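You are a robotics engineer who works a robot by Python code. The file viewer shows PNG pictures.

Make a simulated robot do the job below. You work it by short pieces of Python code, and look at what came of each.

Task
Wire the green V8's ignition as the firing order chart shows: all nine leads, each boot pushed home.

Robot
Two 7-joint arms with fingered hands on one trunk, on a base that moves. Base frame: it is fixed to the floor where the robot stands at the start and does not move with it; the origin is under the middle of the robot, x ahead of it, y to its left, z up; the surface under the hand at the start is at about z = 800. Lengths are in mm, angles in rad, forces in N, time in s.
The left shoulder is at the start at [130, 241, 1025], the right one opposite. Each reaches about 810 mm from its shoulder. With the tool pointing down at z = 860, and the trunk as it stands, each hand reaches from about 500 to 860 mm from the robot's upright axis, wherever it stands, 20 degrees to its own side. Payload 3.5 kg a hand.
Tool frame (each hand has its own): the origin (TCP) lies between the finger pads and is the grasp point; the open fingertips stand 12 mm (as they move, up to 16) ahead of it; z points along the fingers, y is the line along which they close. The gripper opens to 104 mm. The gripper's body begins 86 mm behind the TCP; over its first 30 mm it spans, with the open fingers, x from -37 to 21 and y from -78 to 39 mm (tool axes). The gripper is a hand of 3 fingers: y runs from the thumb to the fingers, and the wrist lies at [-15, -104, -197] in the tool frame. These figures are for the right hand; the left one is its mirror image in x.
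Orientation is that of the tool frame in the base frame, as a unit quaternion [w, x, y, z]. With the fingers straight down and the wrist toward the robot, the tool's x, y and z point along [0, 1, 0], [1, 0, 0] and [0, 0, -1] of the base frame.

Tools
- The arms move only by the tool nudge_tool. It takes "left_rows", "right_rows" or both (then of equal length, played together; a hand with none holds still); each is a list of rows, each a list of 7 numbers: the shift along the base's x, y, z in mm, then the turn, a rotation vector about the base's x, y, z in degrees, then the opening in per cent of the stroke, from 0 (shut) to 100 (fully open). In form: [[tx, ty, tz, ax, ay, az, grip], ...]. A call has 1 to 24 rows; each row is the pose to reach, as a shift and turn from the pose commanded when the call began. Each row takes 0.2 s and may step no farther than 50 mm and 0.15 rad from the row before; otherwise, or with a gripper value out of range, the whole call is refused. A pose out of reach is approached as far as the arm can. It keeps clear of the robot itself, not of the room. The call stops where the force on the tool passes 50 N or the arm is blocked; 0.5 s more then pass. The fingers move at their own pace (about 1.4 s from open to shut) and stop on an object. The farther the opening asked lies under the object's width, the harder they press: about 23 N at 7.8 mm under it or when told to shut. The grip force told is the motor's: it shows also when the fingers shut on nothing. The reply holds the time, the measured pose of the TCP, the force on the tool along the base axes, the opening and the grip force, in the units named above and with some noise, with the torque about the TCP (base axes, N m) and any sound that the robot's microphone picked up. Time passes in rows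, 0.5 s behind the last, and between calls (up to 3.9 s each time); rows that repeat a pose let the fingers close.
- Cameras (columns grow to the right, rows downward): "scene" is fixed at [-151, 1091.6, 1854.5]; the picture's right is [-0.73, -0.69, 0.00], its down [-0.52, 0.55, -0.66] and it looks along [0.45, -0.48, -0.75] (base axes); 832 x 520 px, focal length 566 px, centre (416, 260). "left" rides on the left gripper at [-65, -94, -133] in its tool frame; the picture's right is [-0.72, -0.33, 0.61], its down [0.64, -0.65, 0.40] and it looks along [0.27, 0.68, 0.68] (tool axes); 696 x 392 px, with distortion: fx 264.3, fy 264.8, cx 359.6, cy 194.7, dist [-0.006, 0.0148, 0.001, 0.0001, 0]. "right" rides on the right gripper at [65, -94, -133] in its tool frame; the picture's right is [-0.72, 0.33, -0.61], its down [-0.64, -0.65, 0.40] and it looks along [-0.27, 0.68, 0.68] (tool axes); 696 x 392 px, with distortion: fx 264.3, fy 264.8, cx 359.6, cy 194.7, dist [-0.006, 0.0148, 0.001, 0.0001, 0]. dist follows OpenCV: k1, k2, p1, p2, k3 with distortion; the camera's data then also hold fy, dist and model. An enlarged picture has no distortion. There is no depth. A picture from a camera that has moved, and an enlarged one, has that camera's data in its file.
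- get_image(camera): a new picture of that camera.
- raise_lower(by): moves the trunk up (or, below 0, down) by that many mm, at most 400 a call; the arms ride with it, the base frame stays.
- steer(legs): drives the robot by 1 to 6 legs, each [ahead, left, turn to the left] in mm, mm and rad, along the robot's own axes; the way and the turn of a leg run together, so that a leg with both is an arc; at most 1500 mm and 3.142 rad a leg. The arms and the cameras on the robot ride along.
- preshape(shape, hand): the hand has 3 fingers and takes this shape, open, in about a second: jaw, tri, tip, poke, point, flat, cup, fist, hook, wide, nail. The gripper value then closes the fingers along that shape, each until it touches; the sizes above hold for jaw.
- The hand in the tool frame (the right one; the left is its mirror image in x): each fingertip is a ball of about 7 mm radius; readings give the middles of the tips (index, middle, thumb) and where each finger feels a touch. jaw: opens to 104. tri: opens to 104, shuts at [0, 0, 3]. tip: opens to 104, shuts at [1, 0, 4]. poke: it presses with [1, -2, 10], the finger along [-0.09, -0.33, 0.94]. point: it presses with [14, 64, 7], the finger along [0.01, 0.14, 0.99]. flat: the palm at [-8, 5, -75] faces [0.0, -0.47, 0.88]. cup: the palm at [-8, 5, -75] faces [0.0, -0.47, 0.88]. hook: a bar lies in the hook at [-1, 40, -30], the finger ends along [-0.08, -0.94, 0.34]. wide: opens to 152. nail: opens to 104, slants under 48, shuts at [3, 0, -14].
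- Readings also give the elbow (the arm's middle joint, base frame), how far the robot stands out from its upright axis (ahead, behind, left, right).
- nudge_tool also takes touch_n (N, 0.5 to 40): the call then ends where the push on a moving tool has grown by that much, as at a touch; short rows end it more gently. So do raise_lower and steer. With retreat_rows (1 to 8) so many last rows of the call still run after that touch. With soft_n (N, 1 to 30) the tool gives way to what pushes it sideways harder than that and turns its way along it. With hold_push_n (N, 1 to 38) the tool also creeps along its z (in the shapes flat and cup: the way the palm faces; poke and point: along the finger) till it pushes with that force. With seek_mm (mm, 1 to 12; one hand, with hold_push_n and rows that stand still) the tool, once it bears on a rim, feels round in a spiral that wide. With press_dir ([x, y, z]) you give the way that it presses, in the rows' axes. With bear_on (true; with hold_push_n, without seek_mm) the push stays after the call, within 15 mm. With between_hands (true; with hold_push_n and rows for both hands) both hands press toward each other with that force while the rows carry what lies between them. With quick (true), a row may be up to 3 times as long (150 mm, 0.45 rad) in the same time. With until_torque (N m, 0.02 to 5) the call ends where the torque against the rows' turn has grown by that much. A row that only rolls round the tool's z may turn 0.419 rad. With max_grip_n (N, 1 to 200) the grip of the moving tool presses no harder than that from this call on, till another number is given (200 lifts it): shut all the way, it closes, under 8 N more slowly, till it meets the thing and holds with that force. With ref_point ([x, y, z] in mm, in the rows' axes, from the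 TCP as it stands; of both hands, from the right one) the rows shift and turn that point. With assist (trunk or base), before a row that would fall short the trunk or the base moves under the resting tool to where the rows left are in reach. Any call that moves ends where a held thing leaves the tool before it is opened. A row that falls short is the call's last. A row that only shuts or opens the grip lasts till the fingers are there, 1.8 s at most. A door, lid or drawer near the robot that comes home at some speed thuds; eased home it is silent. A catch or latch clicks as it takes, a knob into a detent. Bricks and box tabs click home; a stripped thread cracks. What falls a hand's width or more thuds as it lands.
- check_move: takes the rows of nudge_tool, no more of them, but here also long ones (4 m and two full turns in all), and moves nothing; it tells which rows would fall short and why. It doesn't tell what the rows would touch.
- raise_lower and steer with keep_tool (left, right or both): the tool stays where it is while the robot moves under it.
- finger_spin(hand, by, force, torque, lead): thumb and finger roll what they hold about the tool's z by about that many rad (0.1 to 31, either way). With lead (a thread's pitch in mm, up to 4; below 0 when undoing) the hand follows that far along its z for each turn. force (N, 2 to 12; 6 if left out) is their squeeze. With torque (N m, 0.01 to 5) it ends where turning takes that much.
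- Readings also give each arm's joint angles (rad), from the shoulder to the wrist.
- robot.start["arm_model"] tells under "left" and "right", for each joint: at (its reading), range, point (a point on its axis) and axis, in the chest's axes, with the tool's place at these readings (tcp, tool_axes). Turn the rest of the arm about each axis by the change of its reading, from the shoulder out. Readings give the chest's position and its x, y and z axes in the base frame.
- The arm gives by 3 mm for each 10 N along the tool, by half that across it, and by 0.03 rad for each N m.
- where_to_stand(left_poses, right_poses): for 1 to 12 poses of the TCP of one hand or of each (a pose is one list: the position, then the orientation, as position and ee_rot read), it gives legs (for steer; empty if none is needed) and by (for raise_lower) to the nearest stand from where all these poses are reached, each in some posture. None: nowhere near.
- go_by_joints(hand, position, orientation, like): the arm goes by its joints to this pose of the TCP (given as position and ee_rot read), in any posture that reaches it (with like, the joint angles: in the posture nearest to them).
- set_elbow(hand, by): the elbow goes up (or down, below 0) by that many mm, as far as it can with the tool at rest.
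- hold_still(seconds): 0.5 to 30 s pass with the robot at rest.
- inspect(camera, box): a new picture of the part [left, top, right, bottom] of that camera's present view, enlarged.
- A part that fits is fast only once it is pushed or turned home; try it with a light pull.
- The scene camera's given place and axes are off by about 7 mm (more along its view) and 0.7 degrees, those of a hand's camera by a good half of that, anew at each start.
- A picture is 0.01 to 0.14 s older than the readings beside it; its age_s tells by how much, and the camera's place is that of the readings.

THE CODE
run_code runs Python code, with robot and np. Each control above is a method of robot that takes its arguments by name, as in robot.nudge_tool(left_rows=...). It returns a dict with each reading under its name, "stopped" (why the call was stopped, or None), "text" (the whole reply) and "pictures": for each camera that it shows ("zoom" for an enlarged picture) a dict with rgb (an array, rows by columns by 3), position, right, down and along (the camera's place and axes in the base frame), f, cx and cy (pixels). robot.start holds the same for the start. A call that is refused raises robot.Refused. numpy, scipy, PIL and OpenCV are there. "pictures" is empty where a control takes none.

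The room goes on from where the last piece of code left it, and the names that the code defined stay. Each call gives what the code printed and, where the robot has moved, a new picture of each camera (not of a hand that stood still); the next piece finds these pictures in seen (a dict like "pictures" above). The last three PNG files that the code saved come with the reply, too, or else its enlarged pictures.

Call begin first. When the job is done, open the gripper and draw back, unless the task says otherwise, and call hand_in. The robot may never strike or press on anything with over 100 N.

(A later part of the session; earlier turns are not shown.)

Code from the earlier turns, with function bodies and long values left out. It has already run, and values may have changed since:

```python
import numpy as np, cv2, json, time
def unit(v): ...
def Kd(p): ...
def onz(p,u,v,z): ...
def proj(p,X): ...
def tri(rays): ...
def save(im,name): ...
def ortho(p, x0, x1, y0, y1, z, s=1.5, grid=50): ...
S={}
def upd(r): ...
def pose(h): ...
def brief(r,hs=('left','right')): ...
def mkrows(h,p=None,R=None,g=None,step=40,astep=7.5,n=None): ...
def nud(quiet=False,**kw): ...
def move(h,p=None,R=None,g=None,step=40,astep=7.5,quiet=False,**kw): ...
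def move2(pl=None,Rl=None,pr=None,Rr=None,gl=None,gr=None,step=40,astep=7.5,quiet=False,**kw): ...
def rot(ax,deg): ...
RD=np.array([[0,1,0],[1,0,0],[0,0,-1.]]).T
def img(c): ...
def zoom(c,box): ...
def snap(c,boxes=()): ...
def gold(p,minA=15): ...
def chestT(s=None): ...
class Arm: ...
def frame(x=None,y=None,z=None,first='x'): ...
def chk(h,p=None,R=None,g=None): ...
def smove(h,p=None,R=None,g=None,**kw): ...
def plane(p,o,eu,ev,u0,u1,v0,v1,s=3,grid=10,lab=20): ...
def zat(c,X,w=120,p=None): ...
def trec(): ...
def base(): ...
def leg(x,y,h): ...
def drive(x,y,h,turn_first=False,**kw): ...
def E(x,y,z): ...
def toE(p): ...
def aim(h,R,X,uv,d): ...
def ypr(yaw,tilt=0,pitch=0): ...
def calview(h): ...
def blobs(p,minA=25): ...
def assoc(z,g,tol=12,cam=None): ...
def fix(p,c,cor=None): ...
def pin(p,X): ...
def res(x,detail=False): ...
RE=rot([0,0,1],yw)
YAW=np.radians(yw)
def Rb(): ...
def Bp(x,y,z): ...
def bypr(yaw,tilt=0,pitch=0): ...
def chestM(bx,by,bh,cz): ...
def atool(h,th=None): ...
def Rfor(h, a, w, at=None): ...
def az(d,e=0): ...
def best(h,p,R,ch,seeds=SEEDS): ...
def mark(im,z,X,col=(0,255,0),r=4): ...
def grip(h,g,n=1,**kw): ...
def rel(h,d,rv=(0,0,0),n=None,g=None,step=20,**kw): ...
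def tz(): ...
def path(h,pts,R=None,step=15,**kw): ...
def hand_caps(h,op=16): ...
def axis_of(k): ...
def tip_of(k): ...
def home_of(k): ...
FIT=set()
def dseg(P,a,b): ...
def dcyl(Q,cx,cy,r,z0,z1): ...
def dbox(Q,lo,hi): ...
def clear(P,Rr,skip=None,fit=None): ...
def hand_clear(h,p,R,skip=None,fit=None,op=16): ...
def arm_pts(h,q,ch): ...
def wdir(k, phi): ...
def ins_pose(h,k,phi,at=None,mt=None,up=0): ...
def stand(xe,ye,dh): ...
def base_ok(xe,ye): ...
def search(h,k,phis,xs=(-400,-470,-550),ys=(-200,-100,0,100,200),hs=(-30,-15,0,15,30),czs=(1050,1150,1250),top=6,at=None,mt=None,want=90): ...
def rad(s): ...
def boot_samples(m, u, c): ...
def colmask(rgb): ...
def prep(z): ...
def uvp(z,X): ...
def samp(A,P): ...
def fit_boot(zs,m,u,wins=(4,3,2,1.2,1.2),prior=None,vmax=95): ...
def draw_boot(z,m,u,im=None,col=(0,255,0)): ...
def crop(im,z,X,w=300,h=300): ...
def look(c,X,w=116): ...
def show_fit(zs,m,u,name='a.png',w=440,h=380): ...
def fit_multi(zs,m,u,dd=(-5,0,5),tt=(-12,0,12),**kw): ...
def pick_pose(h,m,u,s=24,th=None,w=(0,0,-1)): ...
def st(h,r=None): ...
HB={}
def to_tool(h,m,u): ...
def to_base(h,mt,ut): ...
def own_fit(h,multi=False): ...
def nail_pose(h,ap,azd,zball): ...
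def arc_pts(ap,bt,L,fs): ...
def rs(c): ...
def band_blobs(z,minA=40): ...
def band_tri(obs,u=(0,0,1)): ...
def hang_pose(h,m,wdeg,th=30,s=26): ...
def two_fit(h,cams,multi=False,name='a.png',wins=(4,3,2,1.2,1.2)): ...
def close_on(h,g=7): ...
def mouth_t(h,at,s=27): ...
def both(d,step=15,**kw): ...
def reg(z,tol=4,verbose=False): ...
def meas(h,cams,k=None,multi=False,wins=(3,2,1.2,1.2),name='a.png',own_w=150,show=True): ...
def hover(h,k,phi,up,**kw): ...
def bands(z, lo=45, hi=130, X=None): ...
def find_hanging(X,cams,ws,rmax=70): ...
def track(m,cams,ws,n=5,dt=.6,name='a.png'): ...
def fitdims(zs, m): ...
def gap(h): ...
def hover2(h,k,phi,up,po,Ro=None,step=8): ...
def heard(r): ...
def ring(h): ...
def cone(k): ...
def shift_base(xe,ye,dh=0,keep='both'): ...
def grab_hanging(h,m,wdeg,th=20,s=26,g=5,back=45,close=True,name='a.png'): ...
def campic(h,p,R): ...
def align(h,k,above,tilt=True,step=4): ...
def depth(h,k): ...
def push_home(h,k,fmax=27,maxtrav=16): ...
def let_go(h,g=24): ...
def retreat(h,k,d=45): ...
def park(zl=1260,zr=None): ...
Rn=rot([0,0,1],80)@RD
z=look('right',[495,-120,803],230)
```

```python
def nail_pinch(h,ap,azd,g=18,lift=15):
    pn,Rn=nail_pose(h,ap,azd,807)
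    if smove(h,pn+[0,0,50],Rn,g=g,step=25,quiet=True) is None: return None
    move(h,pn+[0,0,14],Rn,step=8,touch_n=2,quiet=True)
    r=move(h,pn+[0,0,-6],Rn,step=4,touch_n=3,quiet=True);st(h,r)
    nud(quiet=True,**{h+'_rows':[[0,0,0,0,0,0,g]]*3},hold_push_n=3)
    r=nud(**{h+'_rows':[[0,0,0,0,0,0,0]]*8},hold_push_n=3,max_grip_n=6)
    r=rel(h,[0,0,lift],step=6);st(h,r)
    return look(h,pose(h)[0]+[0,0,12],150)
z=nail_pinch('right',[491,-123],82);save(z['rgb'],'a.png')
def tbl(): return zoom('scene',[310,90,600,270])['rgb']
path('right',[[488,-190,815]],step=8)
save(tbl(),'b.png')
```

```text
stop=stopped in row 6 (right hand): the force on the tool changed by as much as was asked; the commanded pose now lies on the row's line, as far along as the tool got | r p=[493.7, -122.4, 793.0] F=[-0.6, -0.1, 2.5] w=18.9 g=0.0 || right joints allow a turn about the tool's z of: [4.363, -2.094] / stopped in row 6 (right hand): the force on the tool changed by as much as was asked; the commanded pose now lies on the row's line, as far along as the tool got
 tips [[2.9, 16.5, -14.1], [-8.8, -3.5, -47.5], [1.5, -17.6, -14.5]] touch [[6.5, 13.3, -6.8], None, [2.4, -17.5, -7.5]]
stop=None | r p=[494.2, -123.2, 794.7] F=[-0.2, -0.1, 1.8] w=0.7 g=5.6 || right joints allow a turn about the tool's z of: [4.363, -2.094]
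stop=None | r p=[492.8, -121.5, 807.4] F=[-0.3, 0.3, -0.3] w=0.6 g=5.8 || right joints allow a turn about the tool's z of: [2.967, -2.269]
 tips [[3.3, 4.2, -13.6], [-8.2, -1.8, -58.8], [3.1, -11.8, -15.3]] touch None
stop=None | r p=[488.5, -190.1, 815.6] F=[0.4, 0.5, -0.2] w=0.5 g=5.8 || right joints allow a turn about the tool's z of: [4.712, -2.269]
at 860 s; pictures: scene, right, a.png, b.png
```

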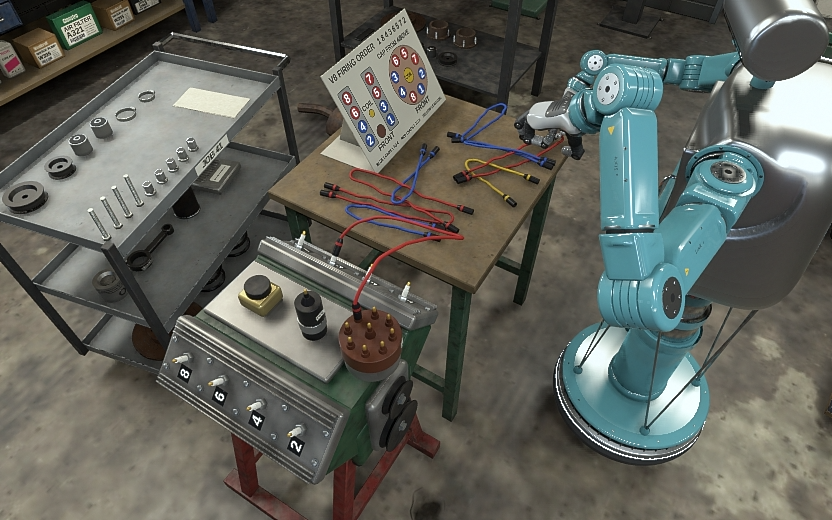

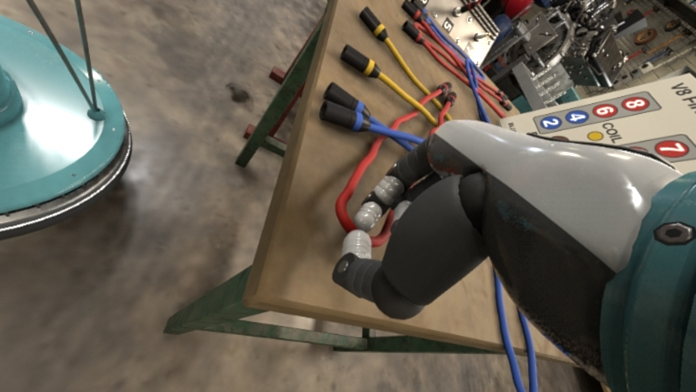

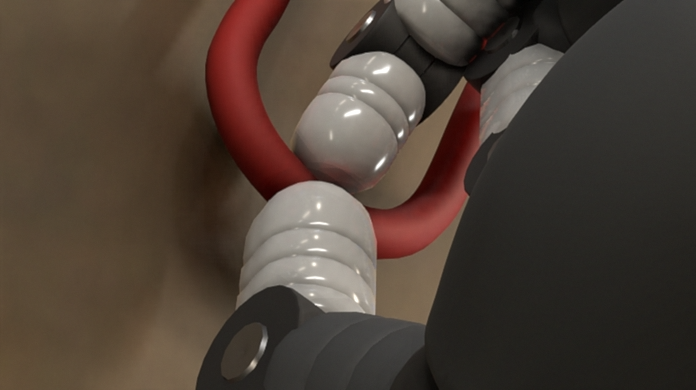

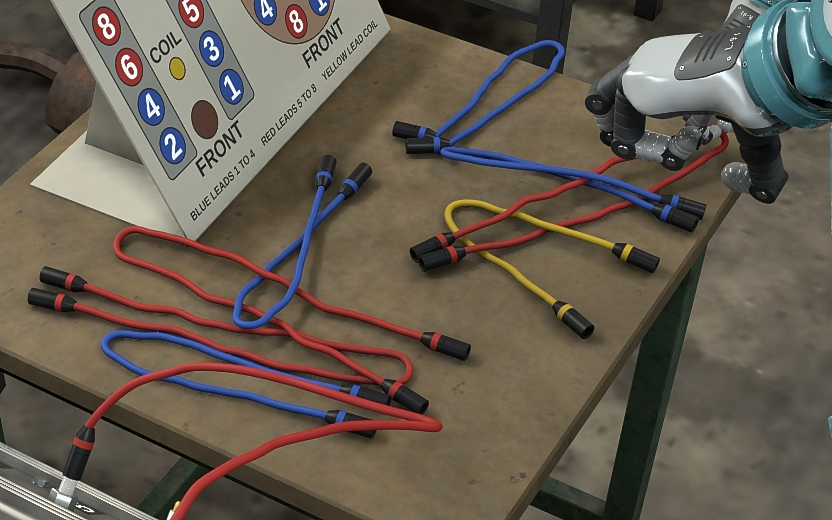

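```python
move('left',Bp(380,400,1230),quiet=True)
path('right',[[505,-150,900],[540,-80,1000]],step=10)
save(tbl(),'a.png')
path('right',[[580,0,1080]],step=10)
save(zoom('scene',[340,20,620,250])['rgb'],'b.png')
```

```text
stop=None | r p=[540.0, -82.5, 999.7] F=[-0.4, -0.3, -0.5] w=0.4 g=6.0 || right joints allow a turn about the tool's z of: [3.665, -1.222]
stop=None | r p=[579.2, 2.3, 1079.2] F=[0.5, -0.2, -0.1] w=0.4 g=6.2 || right joints allow a turn about the tool's z of: [2.618, -0.349]
at 869 s; pictures: scene, right, left, a.png, b.png
```

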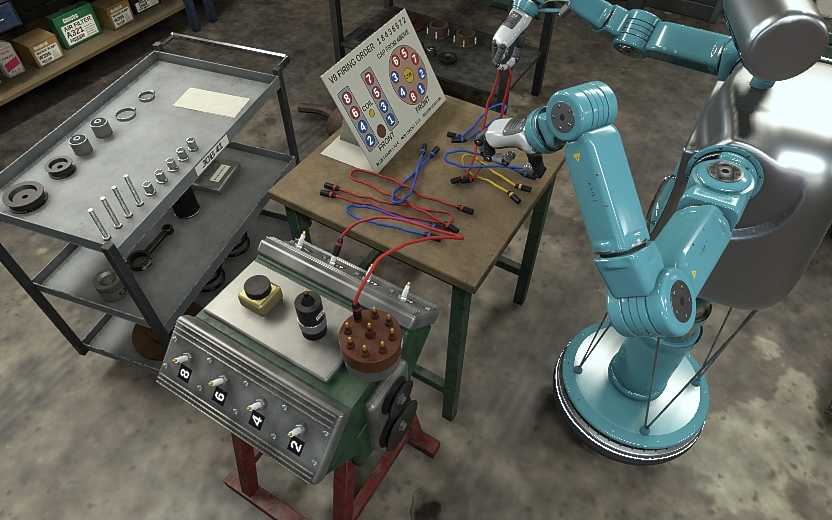

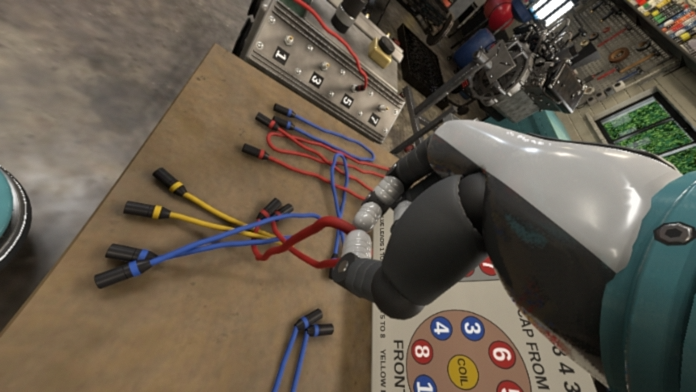

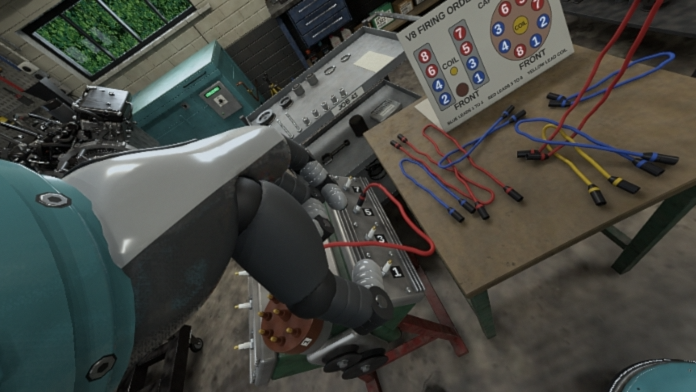

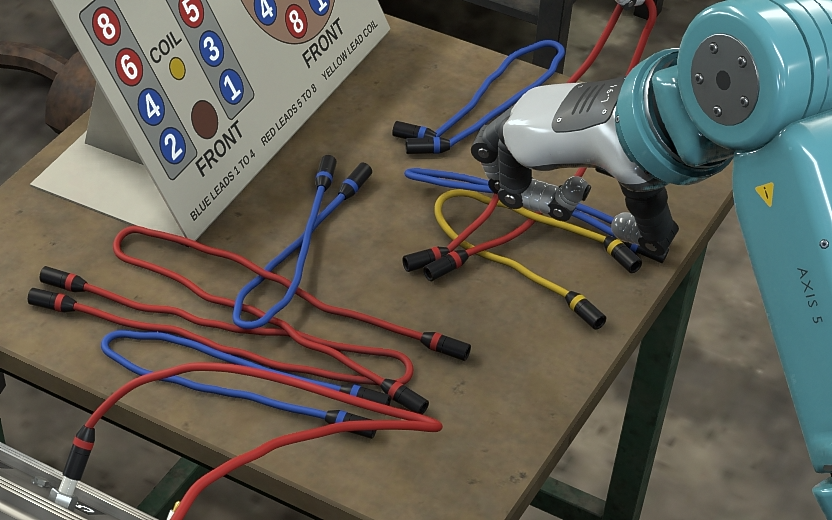

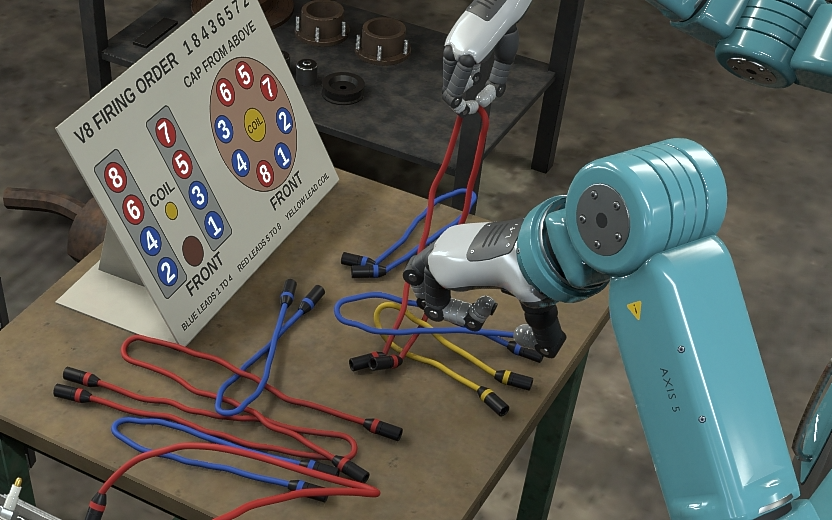

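```python
move('left',Bp(330,450,1150),quiet=True)
path('right',[[600,40,1100]],step=8)
r=upd(robot.raise_lower(by=60));brief(r,['right'])
save(zoom('scene',[400,60,580,220])['rgb'],'a.png')
r=upd(robot.raise_lower(by=50));brief(r,['right'])
upd(robot.hold_still(seconds=1))
save(zoom('scene',[400,60,580,220])['rgb'],'b.png')
```

```text
stop=None | r p=[600.1, 38.5, 1101.3] F=[-1.0, 0.6, -0.8] w=0.4 g=6.3 || right joints allow a turn about the tool's z of: [2.269, 0.0]
stop=None | r p=[601.6, 38.0, 1159.5] F=[0.7, -0.9, -1.2] w=0.4 g=5.7
stop=None | r p=[601.3, 38.5, 1174.6] F=[-0.7, 0.0, -0.2] w=0.4 g=5.8 || right hand out of reach, approached as far as the arm can: row 1
at 876 s; pictures: scene, right, left, a.png, b.png
```

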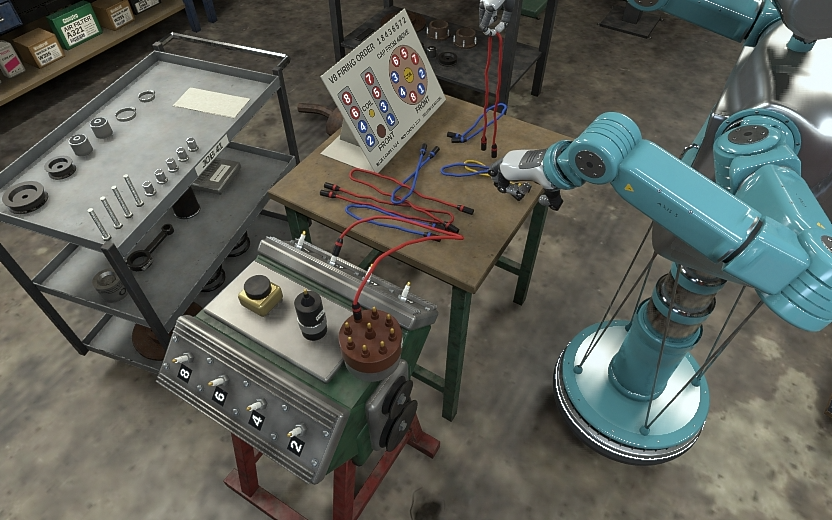

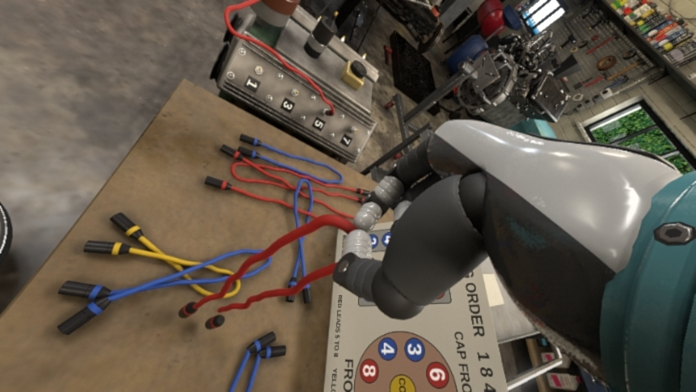

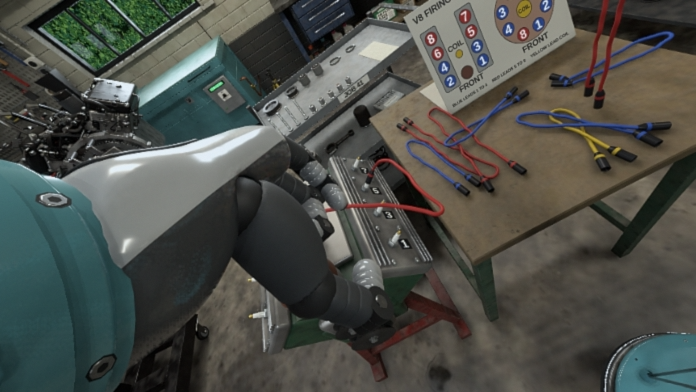

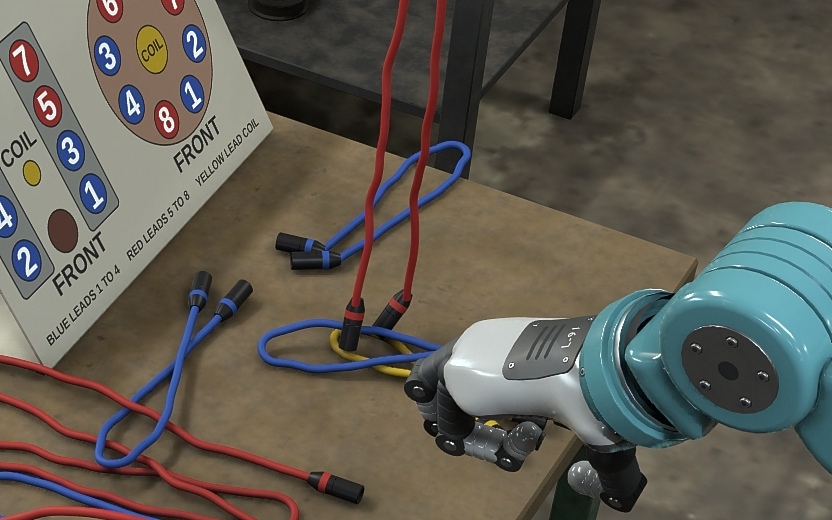

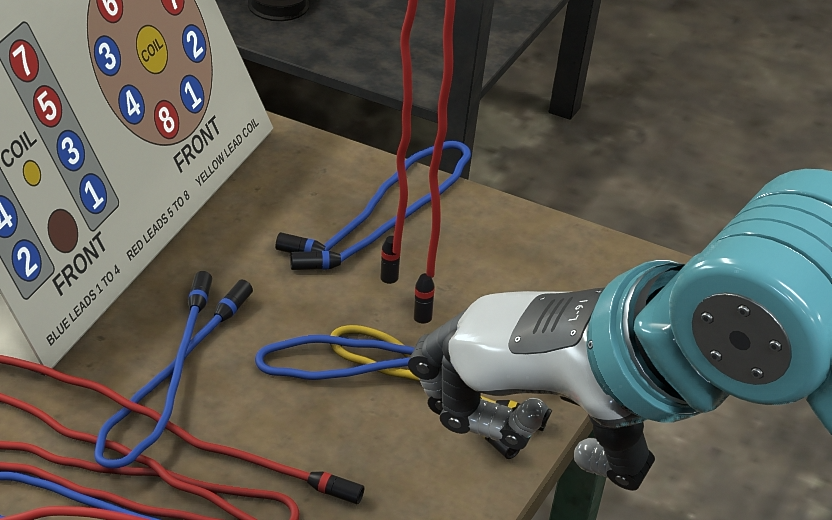

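```python
def lay_arc(bt,d,L,fs):
    # bt: where the boots' mouths touch down; d: way the loop is drawn; L: strand length
    d=unit(d);return [[*(np.array(bt)+d*(50+.2*f+L*np.sin(np.radians(f)))),796+L*np.cos(np.radians(f))] for f in fs]
Rr=rot([0,0,1],15)@RD
path('right',[[640,-40,1190]],rot([0,0,1],45)@RD,step=5)
path('right',[[700,-60,1185]],Rr,step=5)
upd(robot.hold_still(seconds=6))
d=[-1,-.18]
path('right',[[700,-60,1155]]+lay_arc([700,-60],d,312,(0,12,24)),step=10)
r=upd(robot.steer(legs=[[-130,0,0]],keep_tool='right'));print(base())
r=upd(robot.raise_lower(by=-80,keep_tool='both'))
path('right',lay_arc([700,-60],d,312,(36,48,60,72,84)),step=12)
save(zoom('scene',[400,70,640,230])['rgb'],'b.png')
```

```text
stop=None | r p=[640.3, -40.2, 1189.6] F=[-0.4, 0.0, -0.9] w=0.3 g=6.3 || right joints allow a turn about the tool's z of: [1.571, -0.349]
stop=None | r p=[697.8, -58.7, 1185.4] F=[-0.7, 0.0, -1.0] w=0.3 g=6.1 || right joints allow a turn about the tool's z of: [0.349, -0.175]
stop=None | r p=[531.6, -91.0, 1083.9] F=[-0.4, -0.1, 0.9] w=0.3 g=6.1 || right joints allow a turn about the tool's z of: [0.524, -2.269]
stop=None | r p=[519.8, -93.6, 1081.5] F=[0.2, 0.1, -0.8] w=0.3 g=6.2 || right joints allow a turn about the tool's z of: [2.618, -2.269]
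[-167.9  -52.1    0.2]
stop=None | r p=[344.2, -125.4, 892.6] F=[0.4, -0.3, -0.3] w=0.3 g=6.1 || right joints allow a turn about the tool's z of: [1.047, -3.84]
stop=None | r p=[329.4, -126.7, 827.5] F=[0.0, -0.4, 0.0] w=0.3 g=6.4 || right joints allow a turn about the tool's z of: [1.222, -3.84]
at 911 s; pictures: scene, right, left, b.png
```

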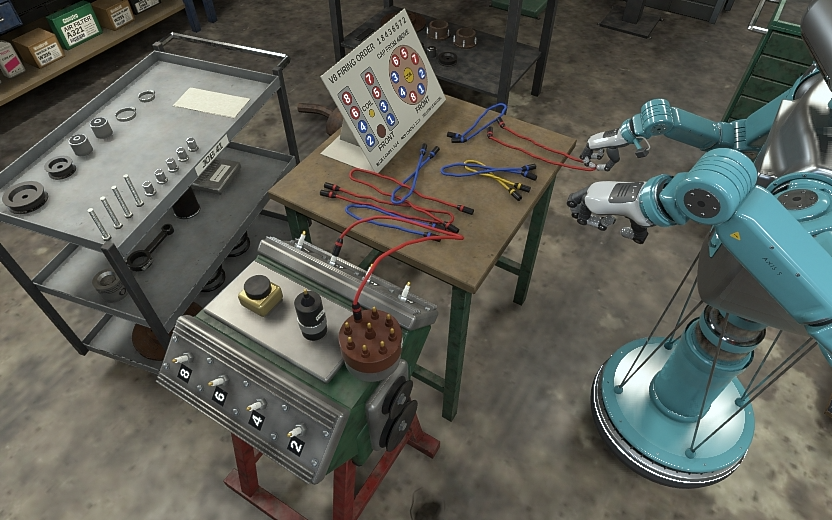

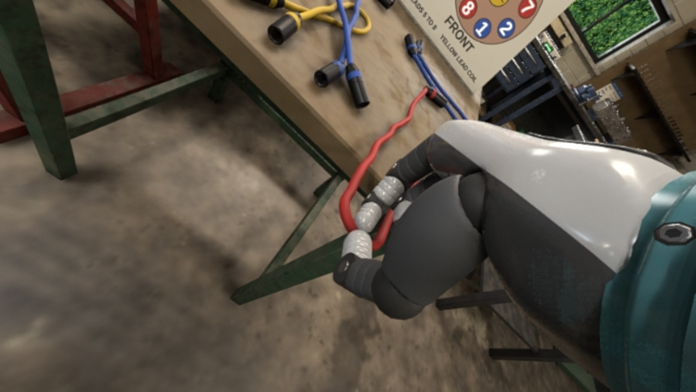

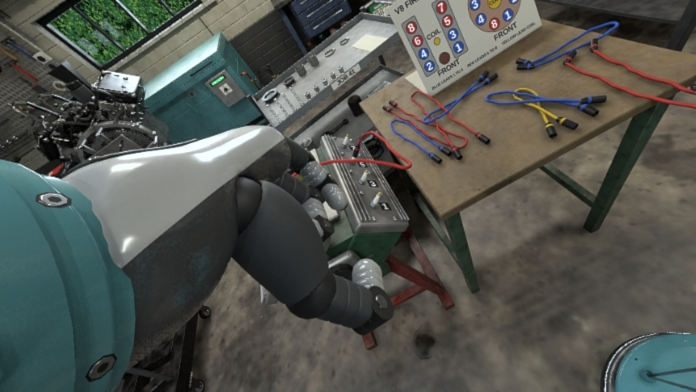

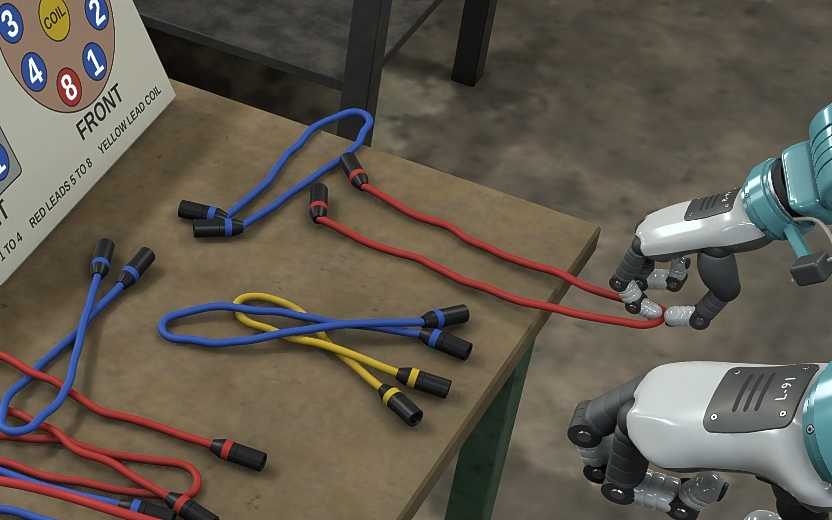

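```python
path('right',[[331,-126,790]],step=6)
nud(right_rows=[[0,0,0,0,0,0,g] for g in (6,12,18,22,22)])
upd(robot.hold_still(seconds=1))
zr=look('right',pose('right')[0],170);zs_=look('scene',pose('right')[0],80)
save(zr['rgb'],'a.png');save(zs_['rgb'],'b.png')
```

```text
stop=None | r p=[331.3, -126.5, 789.7] F=[-0.7, 0.1, 0.2] w=0.3 g=5.8 || right joints allow a turn about the tool's z of: [1.571, -3.665]
stop=None | r p=[331.4, -126.4, 789.9] F=[0.6, 0.1, -0.4] w=22.3 g=0.1 || right joints allow a turn about the tool's z of: [1.571, -3.665]
at 916 s; pictures: scene, right, a.png, b.png
```

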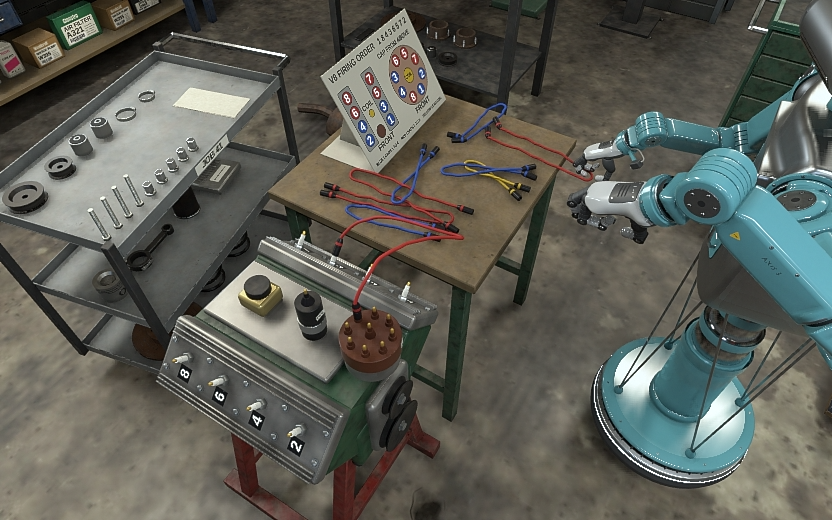

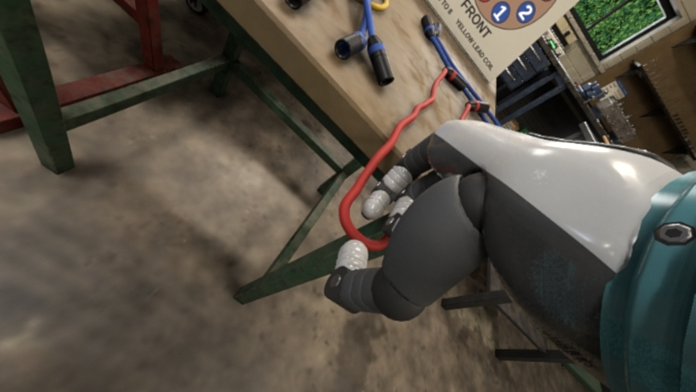

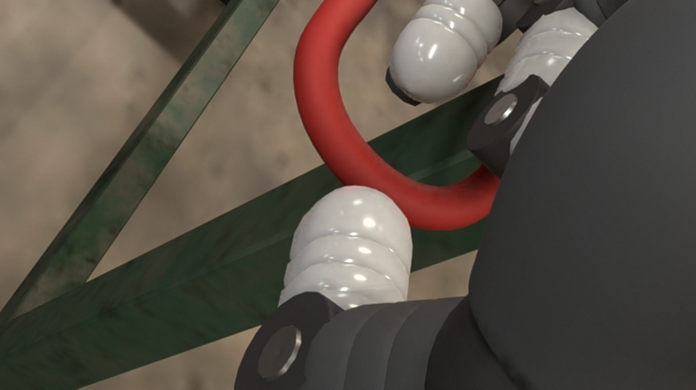

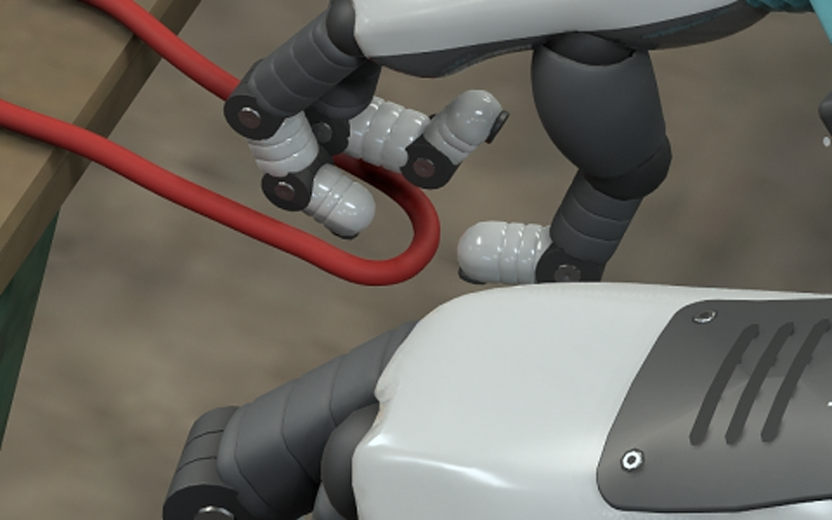

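```python
rel('right',[0,0,-20],step=5,touch_n=3)
r=nud(right_rows=[[0,0,0,0,0,0,0]]*3,max_grip_n=8);st('right',r)
rel('right',[8,2,70],step=10)
zr=look('right',pose('right')[0]+[0,0,14],170);save(zr['rgb'],'a.png')
```

```text
stop=None | r p=[331.4, -126.6, 771.0] F=[0.5, 0.4, 0.0] w=22.4 g=0.1 || right joints allow a turn about the tool's z of: [1.571, -3.665]
stop=None | r p=[331.4, -126.7, 771.1] F=[0.2, -0.8, 0.1] w=0.2 g=7.8 || right joints allow a turn about the tool's z of: [1.571, -3.665]
 tips [[6.4, 5.3, -13.7], [-8.7, -4.6, -52.3], [3.3, -11.8, -14.8]] touch None
stop=None | r p=[339.3, -123.7, 840.5] F=[0.8, 0.3, -0.3] w=0.3 g=7.9 || right joints allow a turn about the tool's z of: [1.222, -3.84]
at 922 s; pictures: scene, right, a.png
```

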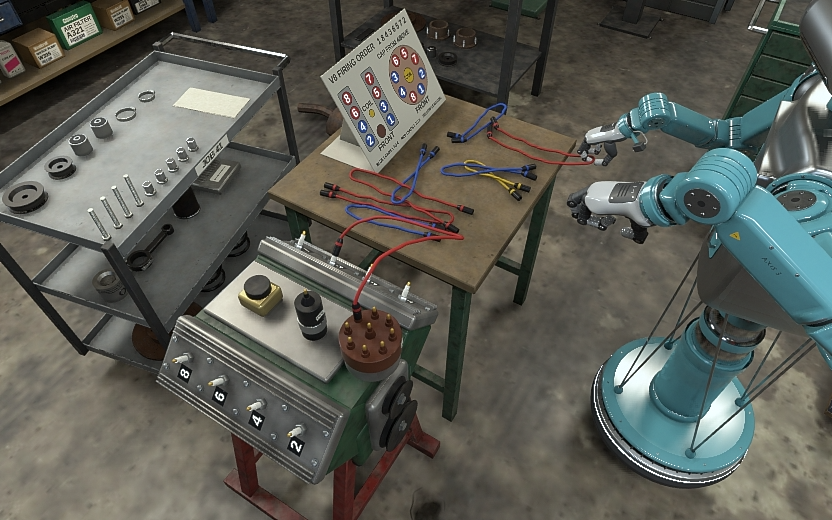

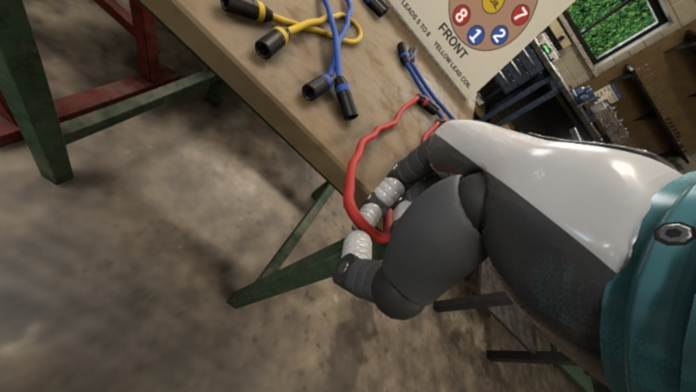

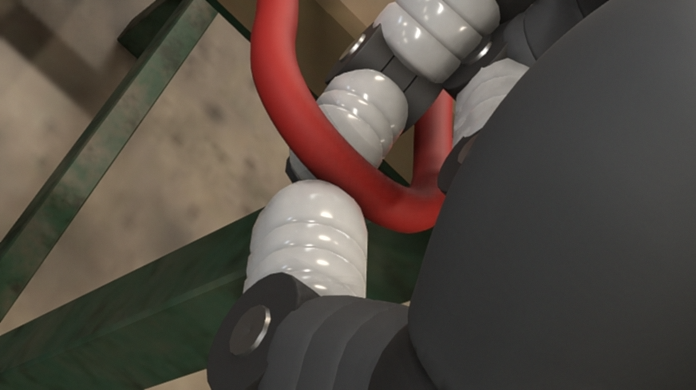

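```python
path('right',[[370,-118,950],[440,-105,1050],[500,-95,1120],[510,-95,1200]],step=15,quiet=True)
r=upd(robot.raise_lower(by=130));brief(r)
path('right',[Bp(490,-60,1400)],bypr(15),step=12)
smove('left',Bp(430,330,1130),bypr(0,-20),quiet=True)
upd(robot.preshape(shape='tri',hand='left'));grip('left',36,2,max_grip_n=200)
drive(*stand(-700,-650,0));drive(*stand(-700,60,0))
print(toE(pose('right')[0]),toE(pose('left')[0]),S['chest position'])
```

```text
stop=None | l p=[54.8, 455.8, 1354.5] F=[-0.3, -0.4, 0.1] w=44.8 g=0.0 | r p=[510.9, -93.3, 1326.8] F=[-0.4, -0.9, -1.1] w=0.1 g=8.0
stop=None | r p=[322.8, -2.7, 1401.7] F=[0.8, 0.6, -0.3] w=0.0 g=7.8 || right joints allow a turn about the tool's z of: [1.571, -1.571]
stop=None | l p=[178.6, 366.0, 1130.9] F=[0.3, -0.8, 1.2] w=38.2 g=0.0 || left joints allow a turn about the tool's z of: [3.316, -2.443]
[[-7.7, 26.5, 4.2], [9.0, 25.7, 4.2], [0.4, -27.0, 2.7]] None
stop=None | l p=[121.8, 351.8, 1131.4] F=[0.5, 0.4, -0.3] w=38.3 g=0.1 | r p=[265.1, -17.3, 1400.4] F=[0.8, 1.2, 0.6] w=0.0 g=7.5
base [-225.4, -64.1, 0.222]
stop=None | l p=[-34.2, 1038.0, 1131.1] F=[0.3, 0.4, -0.1] w=38.3 g=0.0 | r p=[109.0, 671.0, 1402.6] F=[-1.1, -0.1, -1.3] w=0.0 g=8.1
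base [-381.1, 619.1, 0.231]
[-213.7   -2.8 1402.6] [-274.1  386.5 1131.1] [-364.5, 622.3, 1327.4]
at 945 s; pictures: scene, right, left
```

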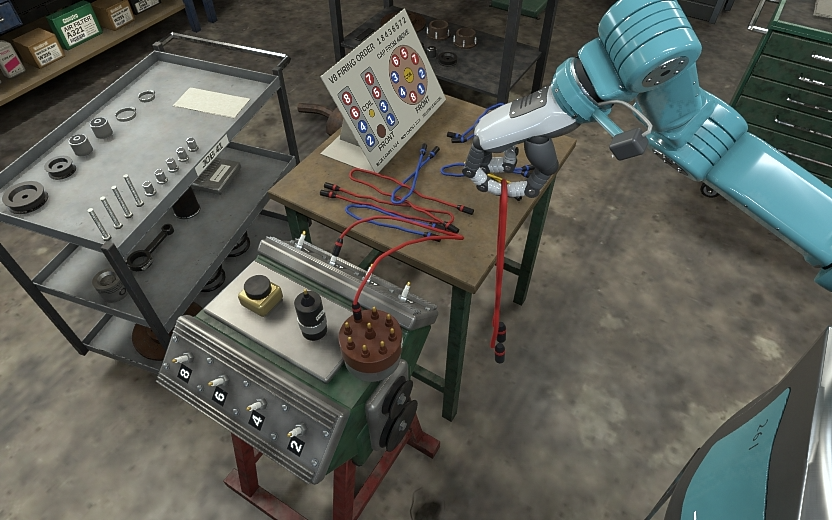

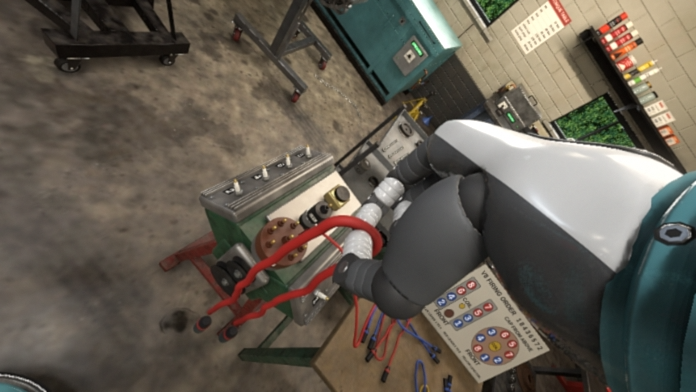

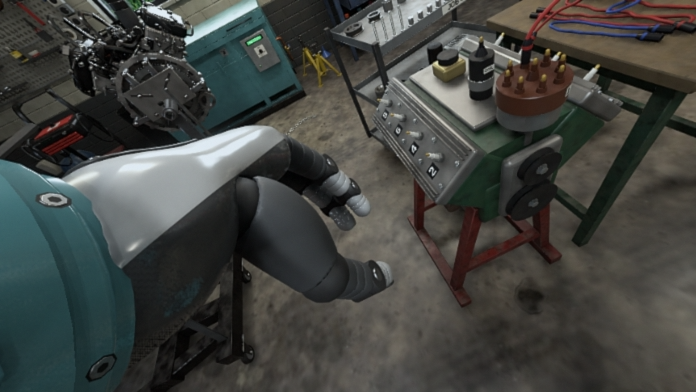

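```python
drive(*stand(-470,90,0))
path('right',[E(50,65,1400)],ypr(15),step=5)
smove('left',E(40,200,1085),ypr(0,-20),step=25)
TH=np.radians(18)
print([(phi,)+hand_clear('left',*ins_pose('left','c6',phi),skip='c6',op=12) for phi in range(-165,-14,15)])
upd(robot.hold_still(seconds=25))
X=pose('right')[0]-[0,0,315]
zs,out=find_hanging(X,['left','scene'],[260,120]);print([(toE(m).round(1),round(e,1)) for m,e in out])
save(zs[0]['rgb'],'a.png');save(zs[1]['rgb'],'b.png')
```

```text
stop=None | l p=[197.5, 1120.2, 1130.7] F=[0.3, 0.5, 0.4] w=38.3 g=0.0 | r p=[334.2, 751.3, 1400.3] F=[-0.4, -0.1, -0.9] w=0.0 g=8.1
base [-154.7, 707.7, 0.211]
stop=None | r p=[352.1, 795.4, 1401.1] F=[0.3, -0.2, -0.8] w=0.0 g=7.8 || right joints allow a turn about the tool's z of: [1.222, -1.396]
stop=None | l p=[311.1, 925.0, 1087.3] F=[0.5, -0.2, -0.2] w=38.3 g=0.1 || left joints allow a turn about the tool's z of: [3.491, -2.269]
[(-165, -2.4, 'c5'), (-150, 0.6, 'c5'), (-135, 4.5, 'c5'), (-120, 7.6, 'c5'), (-105, 10.3, 'c5'), (-90, 13.5, 'c5'), (-75, 14.1, 'cC'), (-60, 12.7, 'c5'), (-45, 8.8, 'c5'), (-30, 5.1, 'c5'), (-15, 0.5, 'c5')]
[(array([  42.8,   78.9, 1047. ]), 0.8)]
at 982 s; pictures: scene, right, left, a.png, b.png
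```

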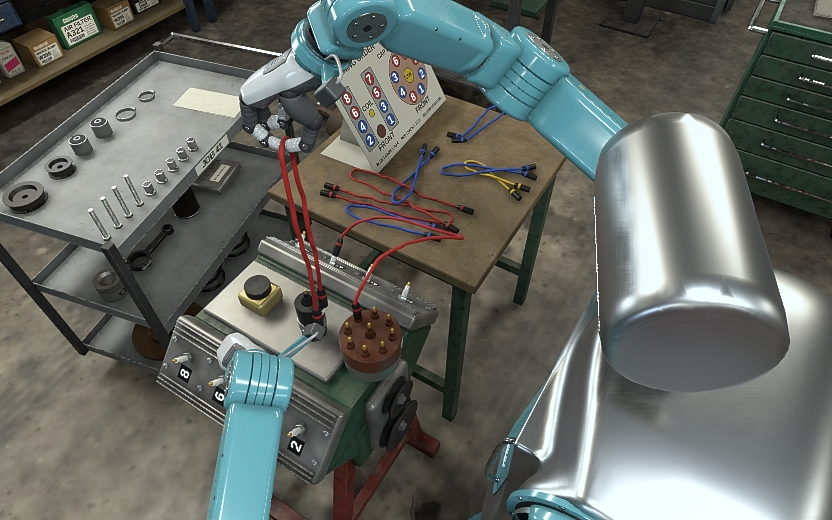

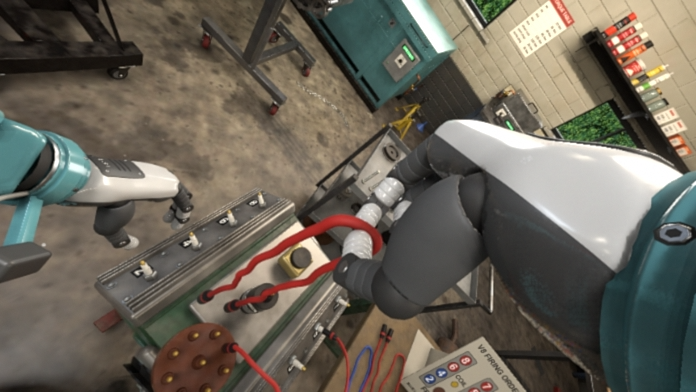

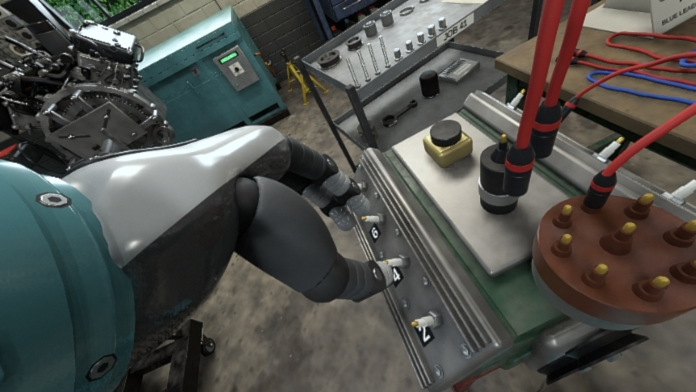

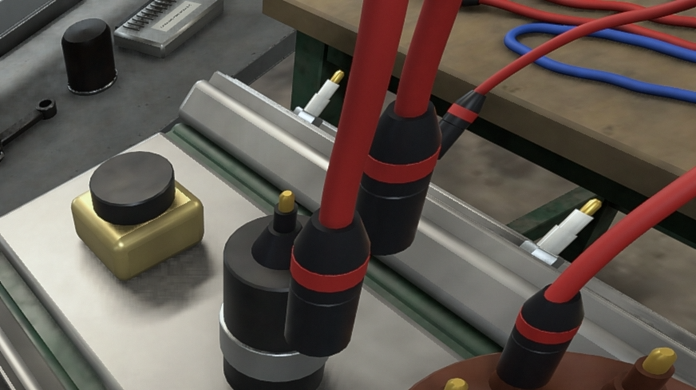

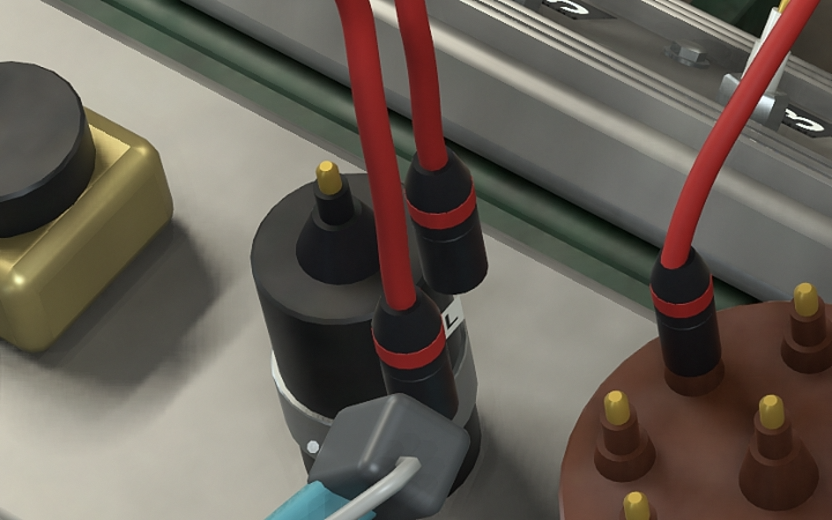

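```python
def rlook(c,X,w=None,k=None):
    w=w or (90 if c=='scene' else 130)
    p=fix(img(c),c);z=reg(fix(zat(c,X,w,p),c),tol=6)
    if z['reg'] is None or z['reg'][0]<2:
        z2=reg(fix(zat(c,X,w*2.1,p),c),tol=6)
        if z2['reg'] and (z['reg'] is None or z2['reg'][0]>z['reg'][0]):
            z20=fix(zat(c,X,w*2.1,p),c);z=fix(zat(c,X,w,p),c)
            z['cx']+=(z2['cx']-z20['cx'])*z['f']/z2['f'];z['cy']+=(z2['cy']-z20['cy'])*z['f']/z2['f'];z['reg']=z2['reg']
    return z
def locate(m,cams,extra=(),name='a.png',wins=(6,4,2.5,1.5,1.2)):
    m=np.array(m,float);zs=[rlook(c,m+[0,0,22]) for c in cams]+list(extra)
    m2,u2,info=fit_boot(zs,m,[0,0,1],wins=wins,prior=lambda mm,uu:list(uu[:2]*40))
    print('boot',toE(m2).round(1),np.round(u2,2).tolist(),info,[z.get('reg') for z in zs]);show_fit(zs,m2,u2,name,w=380);return m2,zs
m,zs=locate(E(42.8,78.9,1047),['left','right','scene'])
print('below holder',pose('right')[0][2]-m[2])
```

```text
boot [  39.4   81.4 1054.1] [-0.01, 0.04, 1.0] [(67, 86), (38, 67), (50, 74)] [(6, [0.7, 1.6]), (8, [0.7, -1.2]), (2, [-0.1, -0.1])]
below holder 346.7075626919825
at 982 s; pictures: a.png
```

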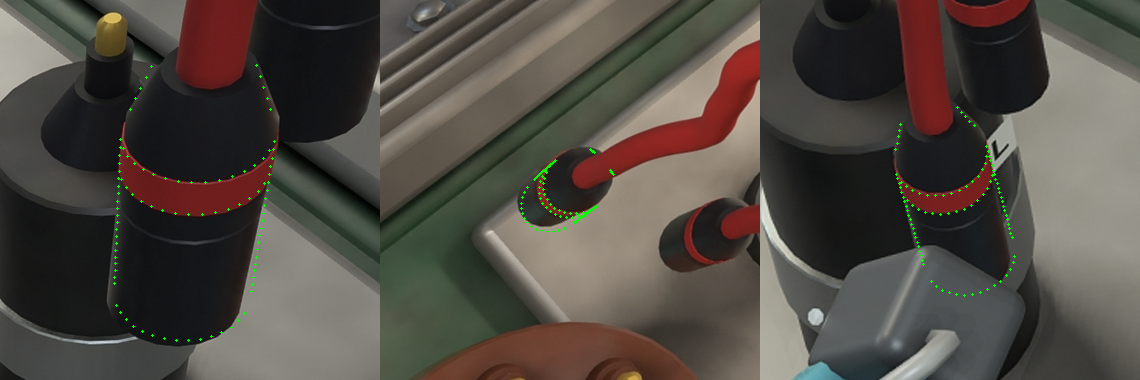

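```python
def own_corr(h,m):
    z=look(h,m+[0,0,22],150);v=unit(m+[0,0,28]-z['position'])
    m1,u1,info=fit_boot([z],m,[0,0,1],wins=(5,3,2,1.2),prior=lambda mm,uu:[*(uu[:2]*300),((mm-m)@v)*10])
    print('own view',(m1-m).round(1),info)
    return (m1 if info[0][0]>35 and np.linalg.norm(m1-m)<6 else m),z
def grab_hanging(h,m,wdeg,th=20,s=26,g=5,back=45,close=True,name='a.png'):
    at=atool(h,np.radians(th));R=Rfor(h,[0,0,-1],az(wdeg),at);mt=np.array([0,1,3.])+at*s;pg=np.array(m)-R@mt
    if smove(h,pg-az(wdeg)*back+[0,0,5],R,g=36,step=20,quiet=True) is None: return None
    upd(robot.hold_still(seconds=.5));m,z1=own_corr(h,m);pg=m-R@mt
    move(h,pg-az(wdeg)*15,R,step=10,quiet=True);move(h,pg,R,step=5,touch_n=4)
    z2=look(h,m+[0,0,22],150)
    ims=[crop(draw_boot(z,m,np.array([0,0,1.])),z,m+[0,0,22],420,390) for z in (z1,z2)]
    HB[h]=(mt,-at);r=None
    if close:
        r=close_on(h,g);z3=look(h,m+[0,0,22],150);ims.append(crop(z3['rgb'],z3,m+[0,0,22],420,390))
    save(np.hstack(ims),name);return r
YD=np.degrees(YAW)
grab_hanging('left',m,YD-90,name='b.png');print('taut',gap('left'))
rel('right',[0,0,-25],step=6,quiet=True)
upd(robot.hold_still(seconds=3));st('left',S);print(S['left_grip_force'],S['left_grip_width'])
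def meas(h,cams,k=None,multi=False,wins=(3,2,1.2,1.2),name='a.png',show=True,own_w=160):
    mt,ut=HB[h];m,u=to_base(h,mt,ut)
    zs=[rlook(c,m+u*(8 if k else 22),own_w if c==h else None) for c in cams]
    m2,u2,info=(fit_multi if multi else fit_boot)(zs,m,u,wins=wins)
    HB[h]=to_tool(h,m2,u2);mt,ut=HB[h]
    print(' in hand: mouth',mt.round(1),'s26',(mt+ut*26).round(1),'a',(-ut).round(2).tolist(),info,[z['reg'] for z in zs],'w',S[h+'_grip_width'],'g',S[h+'_grip_force'])
    if k:
        a=axis_of(k);d=m2-tip_of(k);print(' to',k,': above tip %.1f'%(-d@a),'lateral(E)',((d-a*(d@a))@RE).round(1),'tilt %.1f'%np.degrees(np.arccos(min(1,-u2@a))))
    if show:
        ims=[]
        for z in zs:
            im=draw_boot(z,m2,u2)
            if k: mark(im,z,tip_of(k),(0,255,255),3)
            ims.append(crop(im,z,m2+u2*12,420,390))
        save(np.hstack(ims),name)
    return zs
meas('left',['left','right','scene']);
```

```text
own view [-1.2  1.1 -0.9] [(85, 91)]
stop=None | l p=[336.6, 810.0, 1079.9] F=[0.8, 0.0, -0.5] w=38.3 g=0.0 || left joints allow a turn about the tool's z of: [2.618, -2.269]
stop=None | l p=[336.5, 810.2, 1080.0] F=[1.1, 0.2, 0.0] w=10.4 g=11.3 || left joints allow a turn about the tool's z of: [2.618, -2.269]
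 tips [[-9.5, 11.8, 3.0], [8.4, 12.0, 4.1], [-0.7, -11.3, 1.5]] touch [[-6.2, 7.4, 1.9], [5.3, 8.3, 3.5], [-0.4, -6.1, 3.3]]
taut 325.34486325252897
 tips [[-8.2, 12.4, 4.5], [8.4, 12.0, 4.1], [-0.8, -12.0, 2.6]] touch [[-5.2, 8.4, 3.0], [5.6, 8.1, 4.4], [0.1, -6.0, 3.6]]
7.6 8.9
 in hand: mouth [ 7.  -0.6 27.7] s26 [0.1 2.5 2.8] a [0.27, -0.12, 0.96] [(46, 56), (22, 36), (4, 9)] [(5, [0.2, -0.0]), (7, [-1.4, -0.3]), (7, [-0.2, 0.0])] w 8.9 g 7.6
at 995 s; pictures: scene, right, left, b.png, a.png
```

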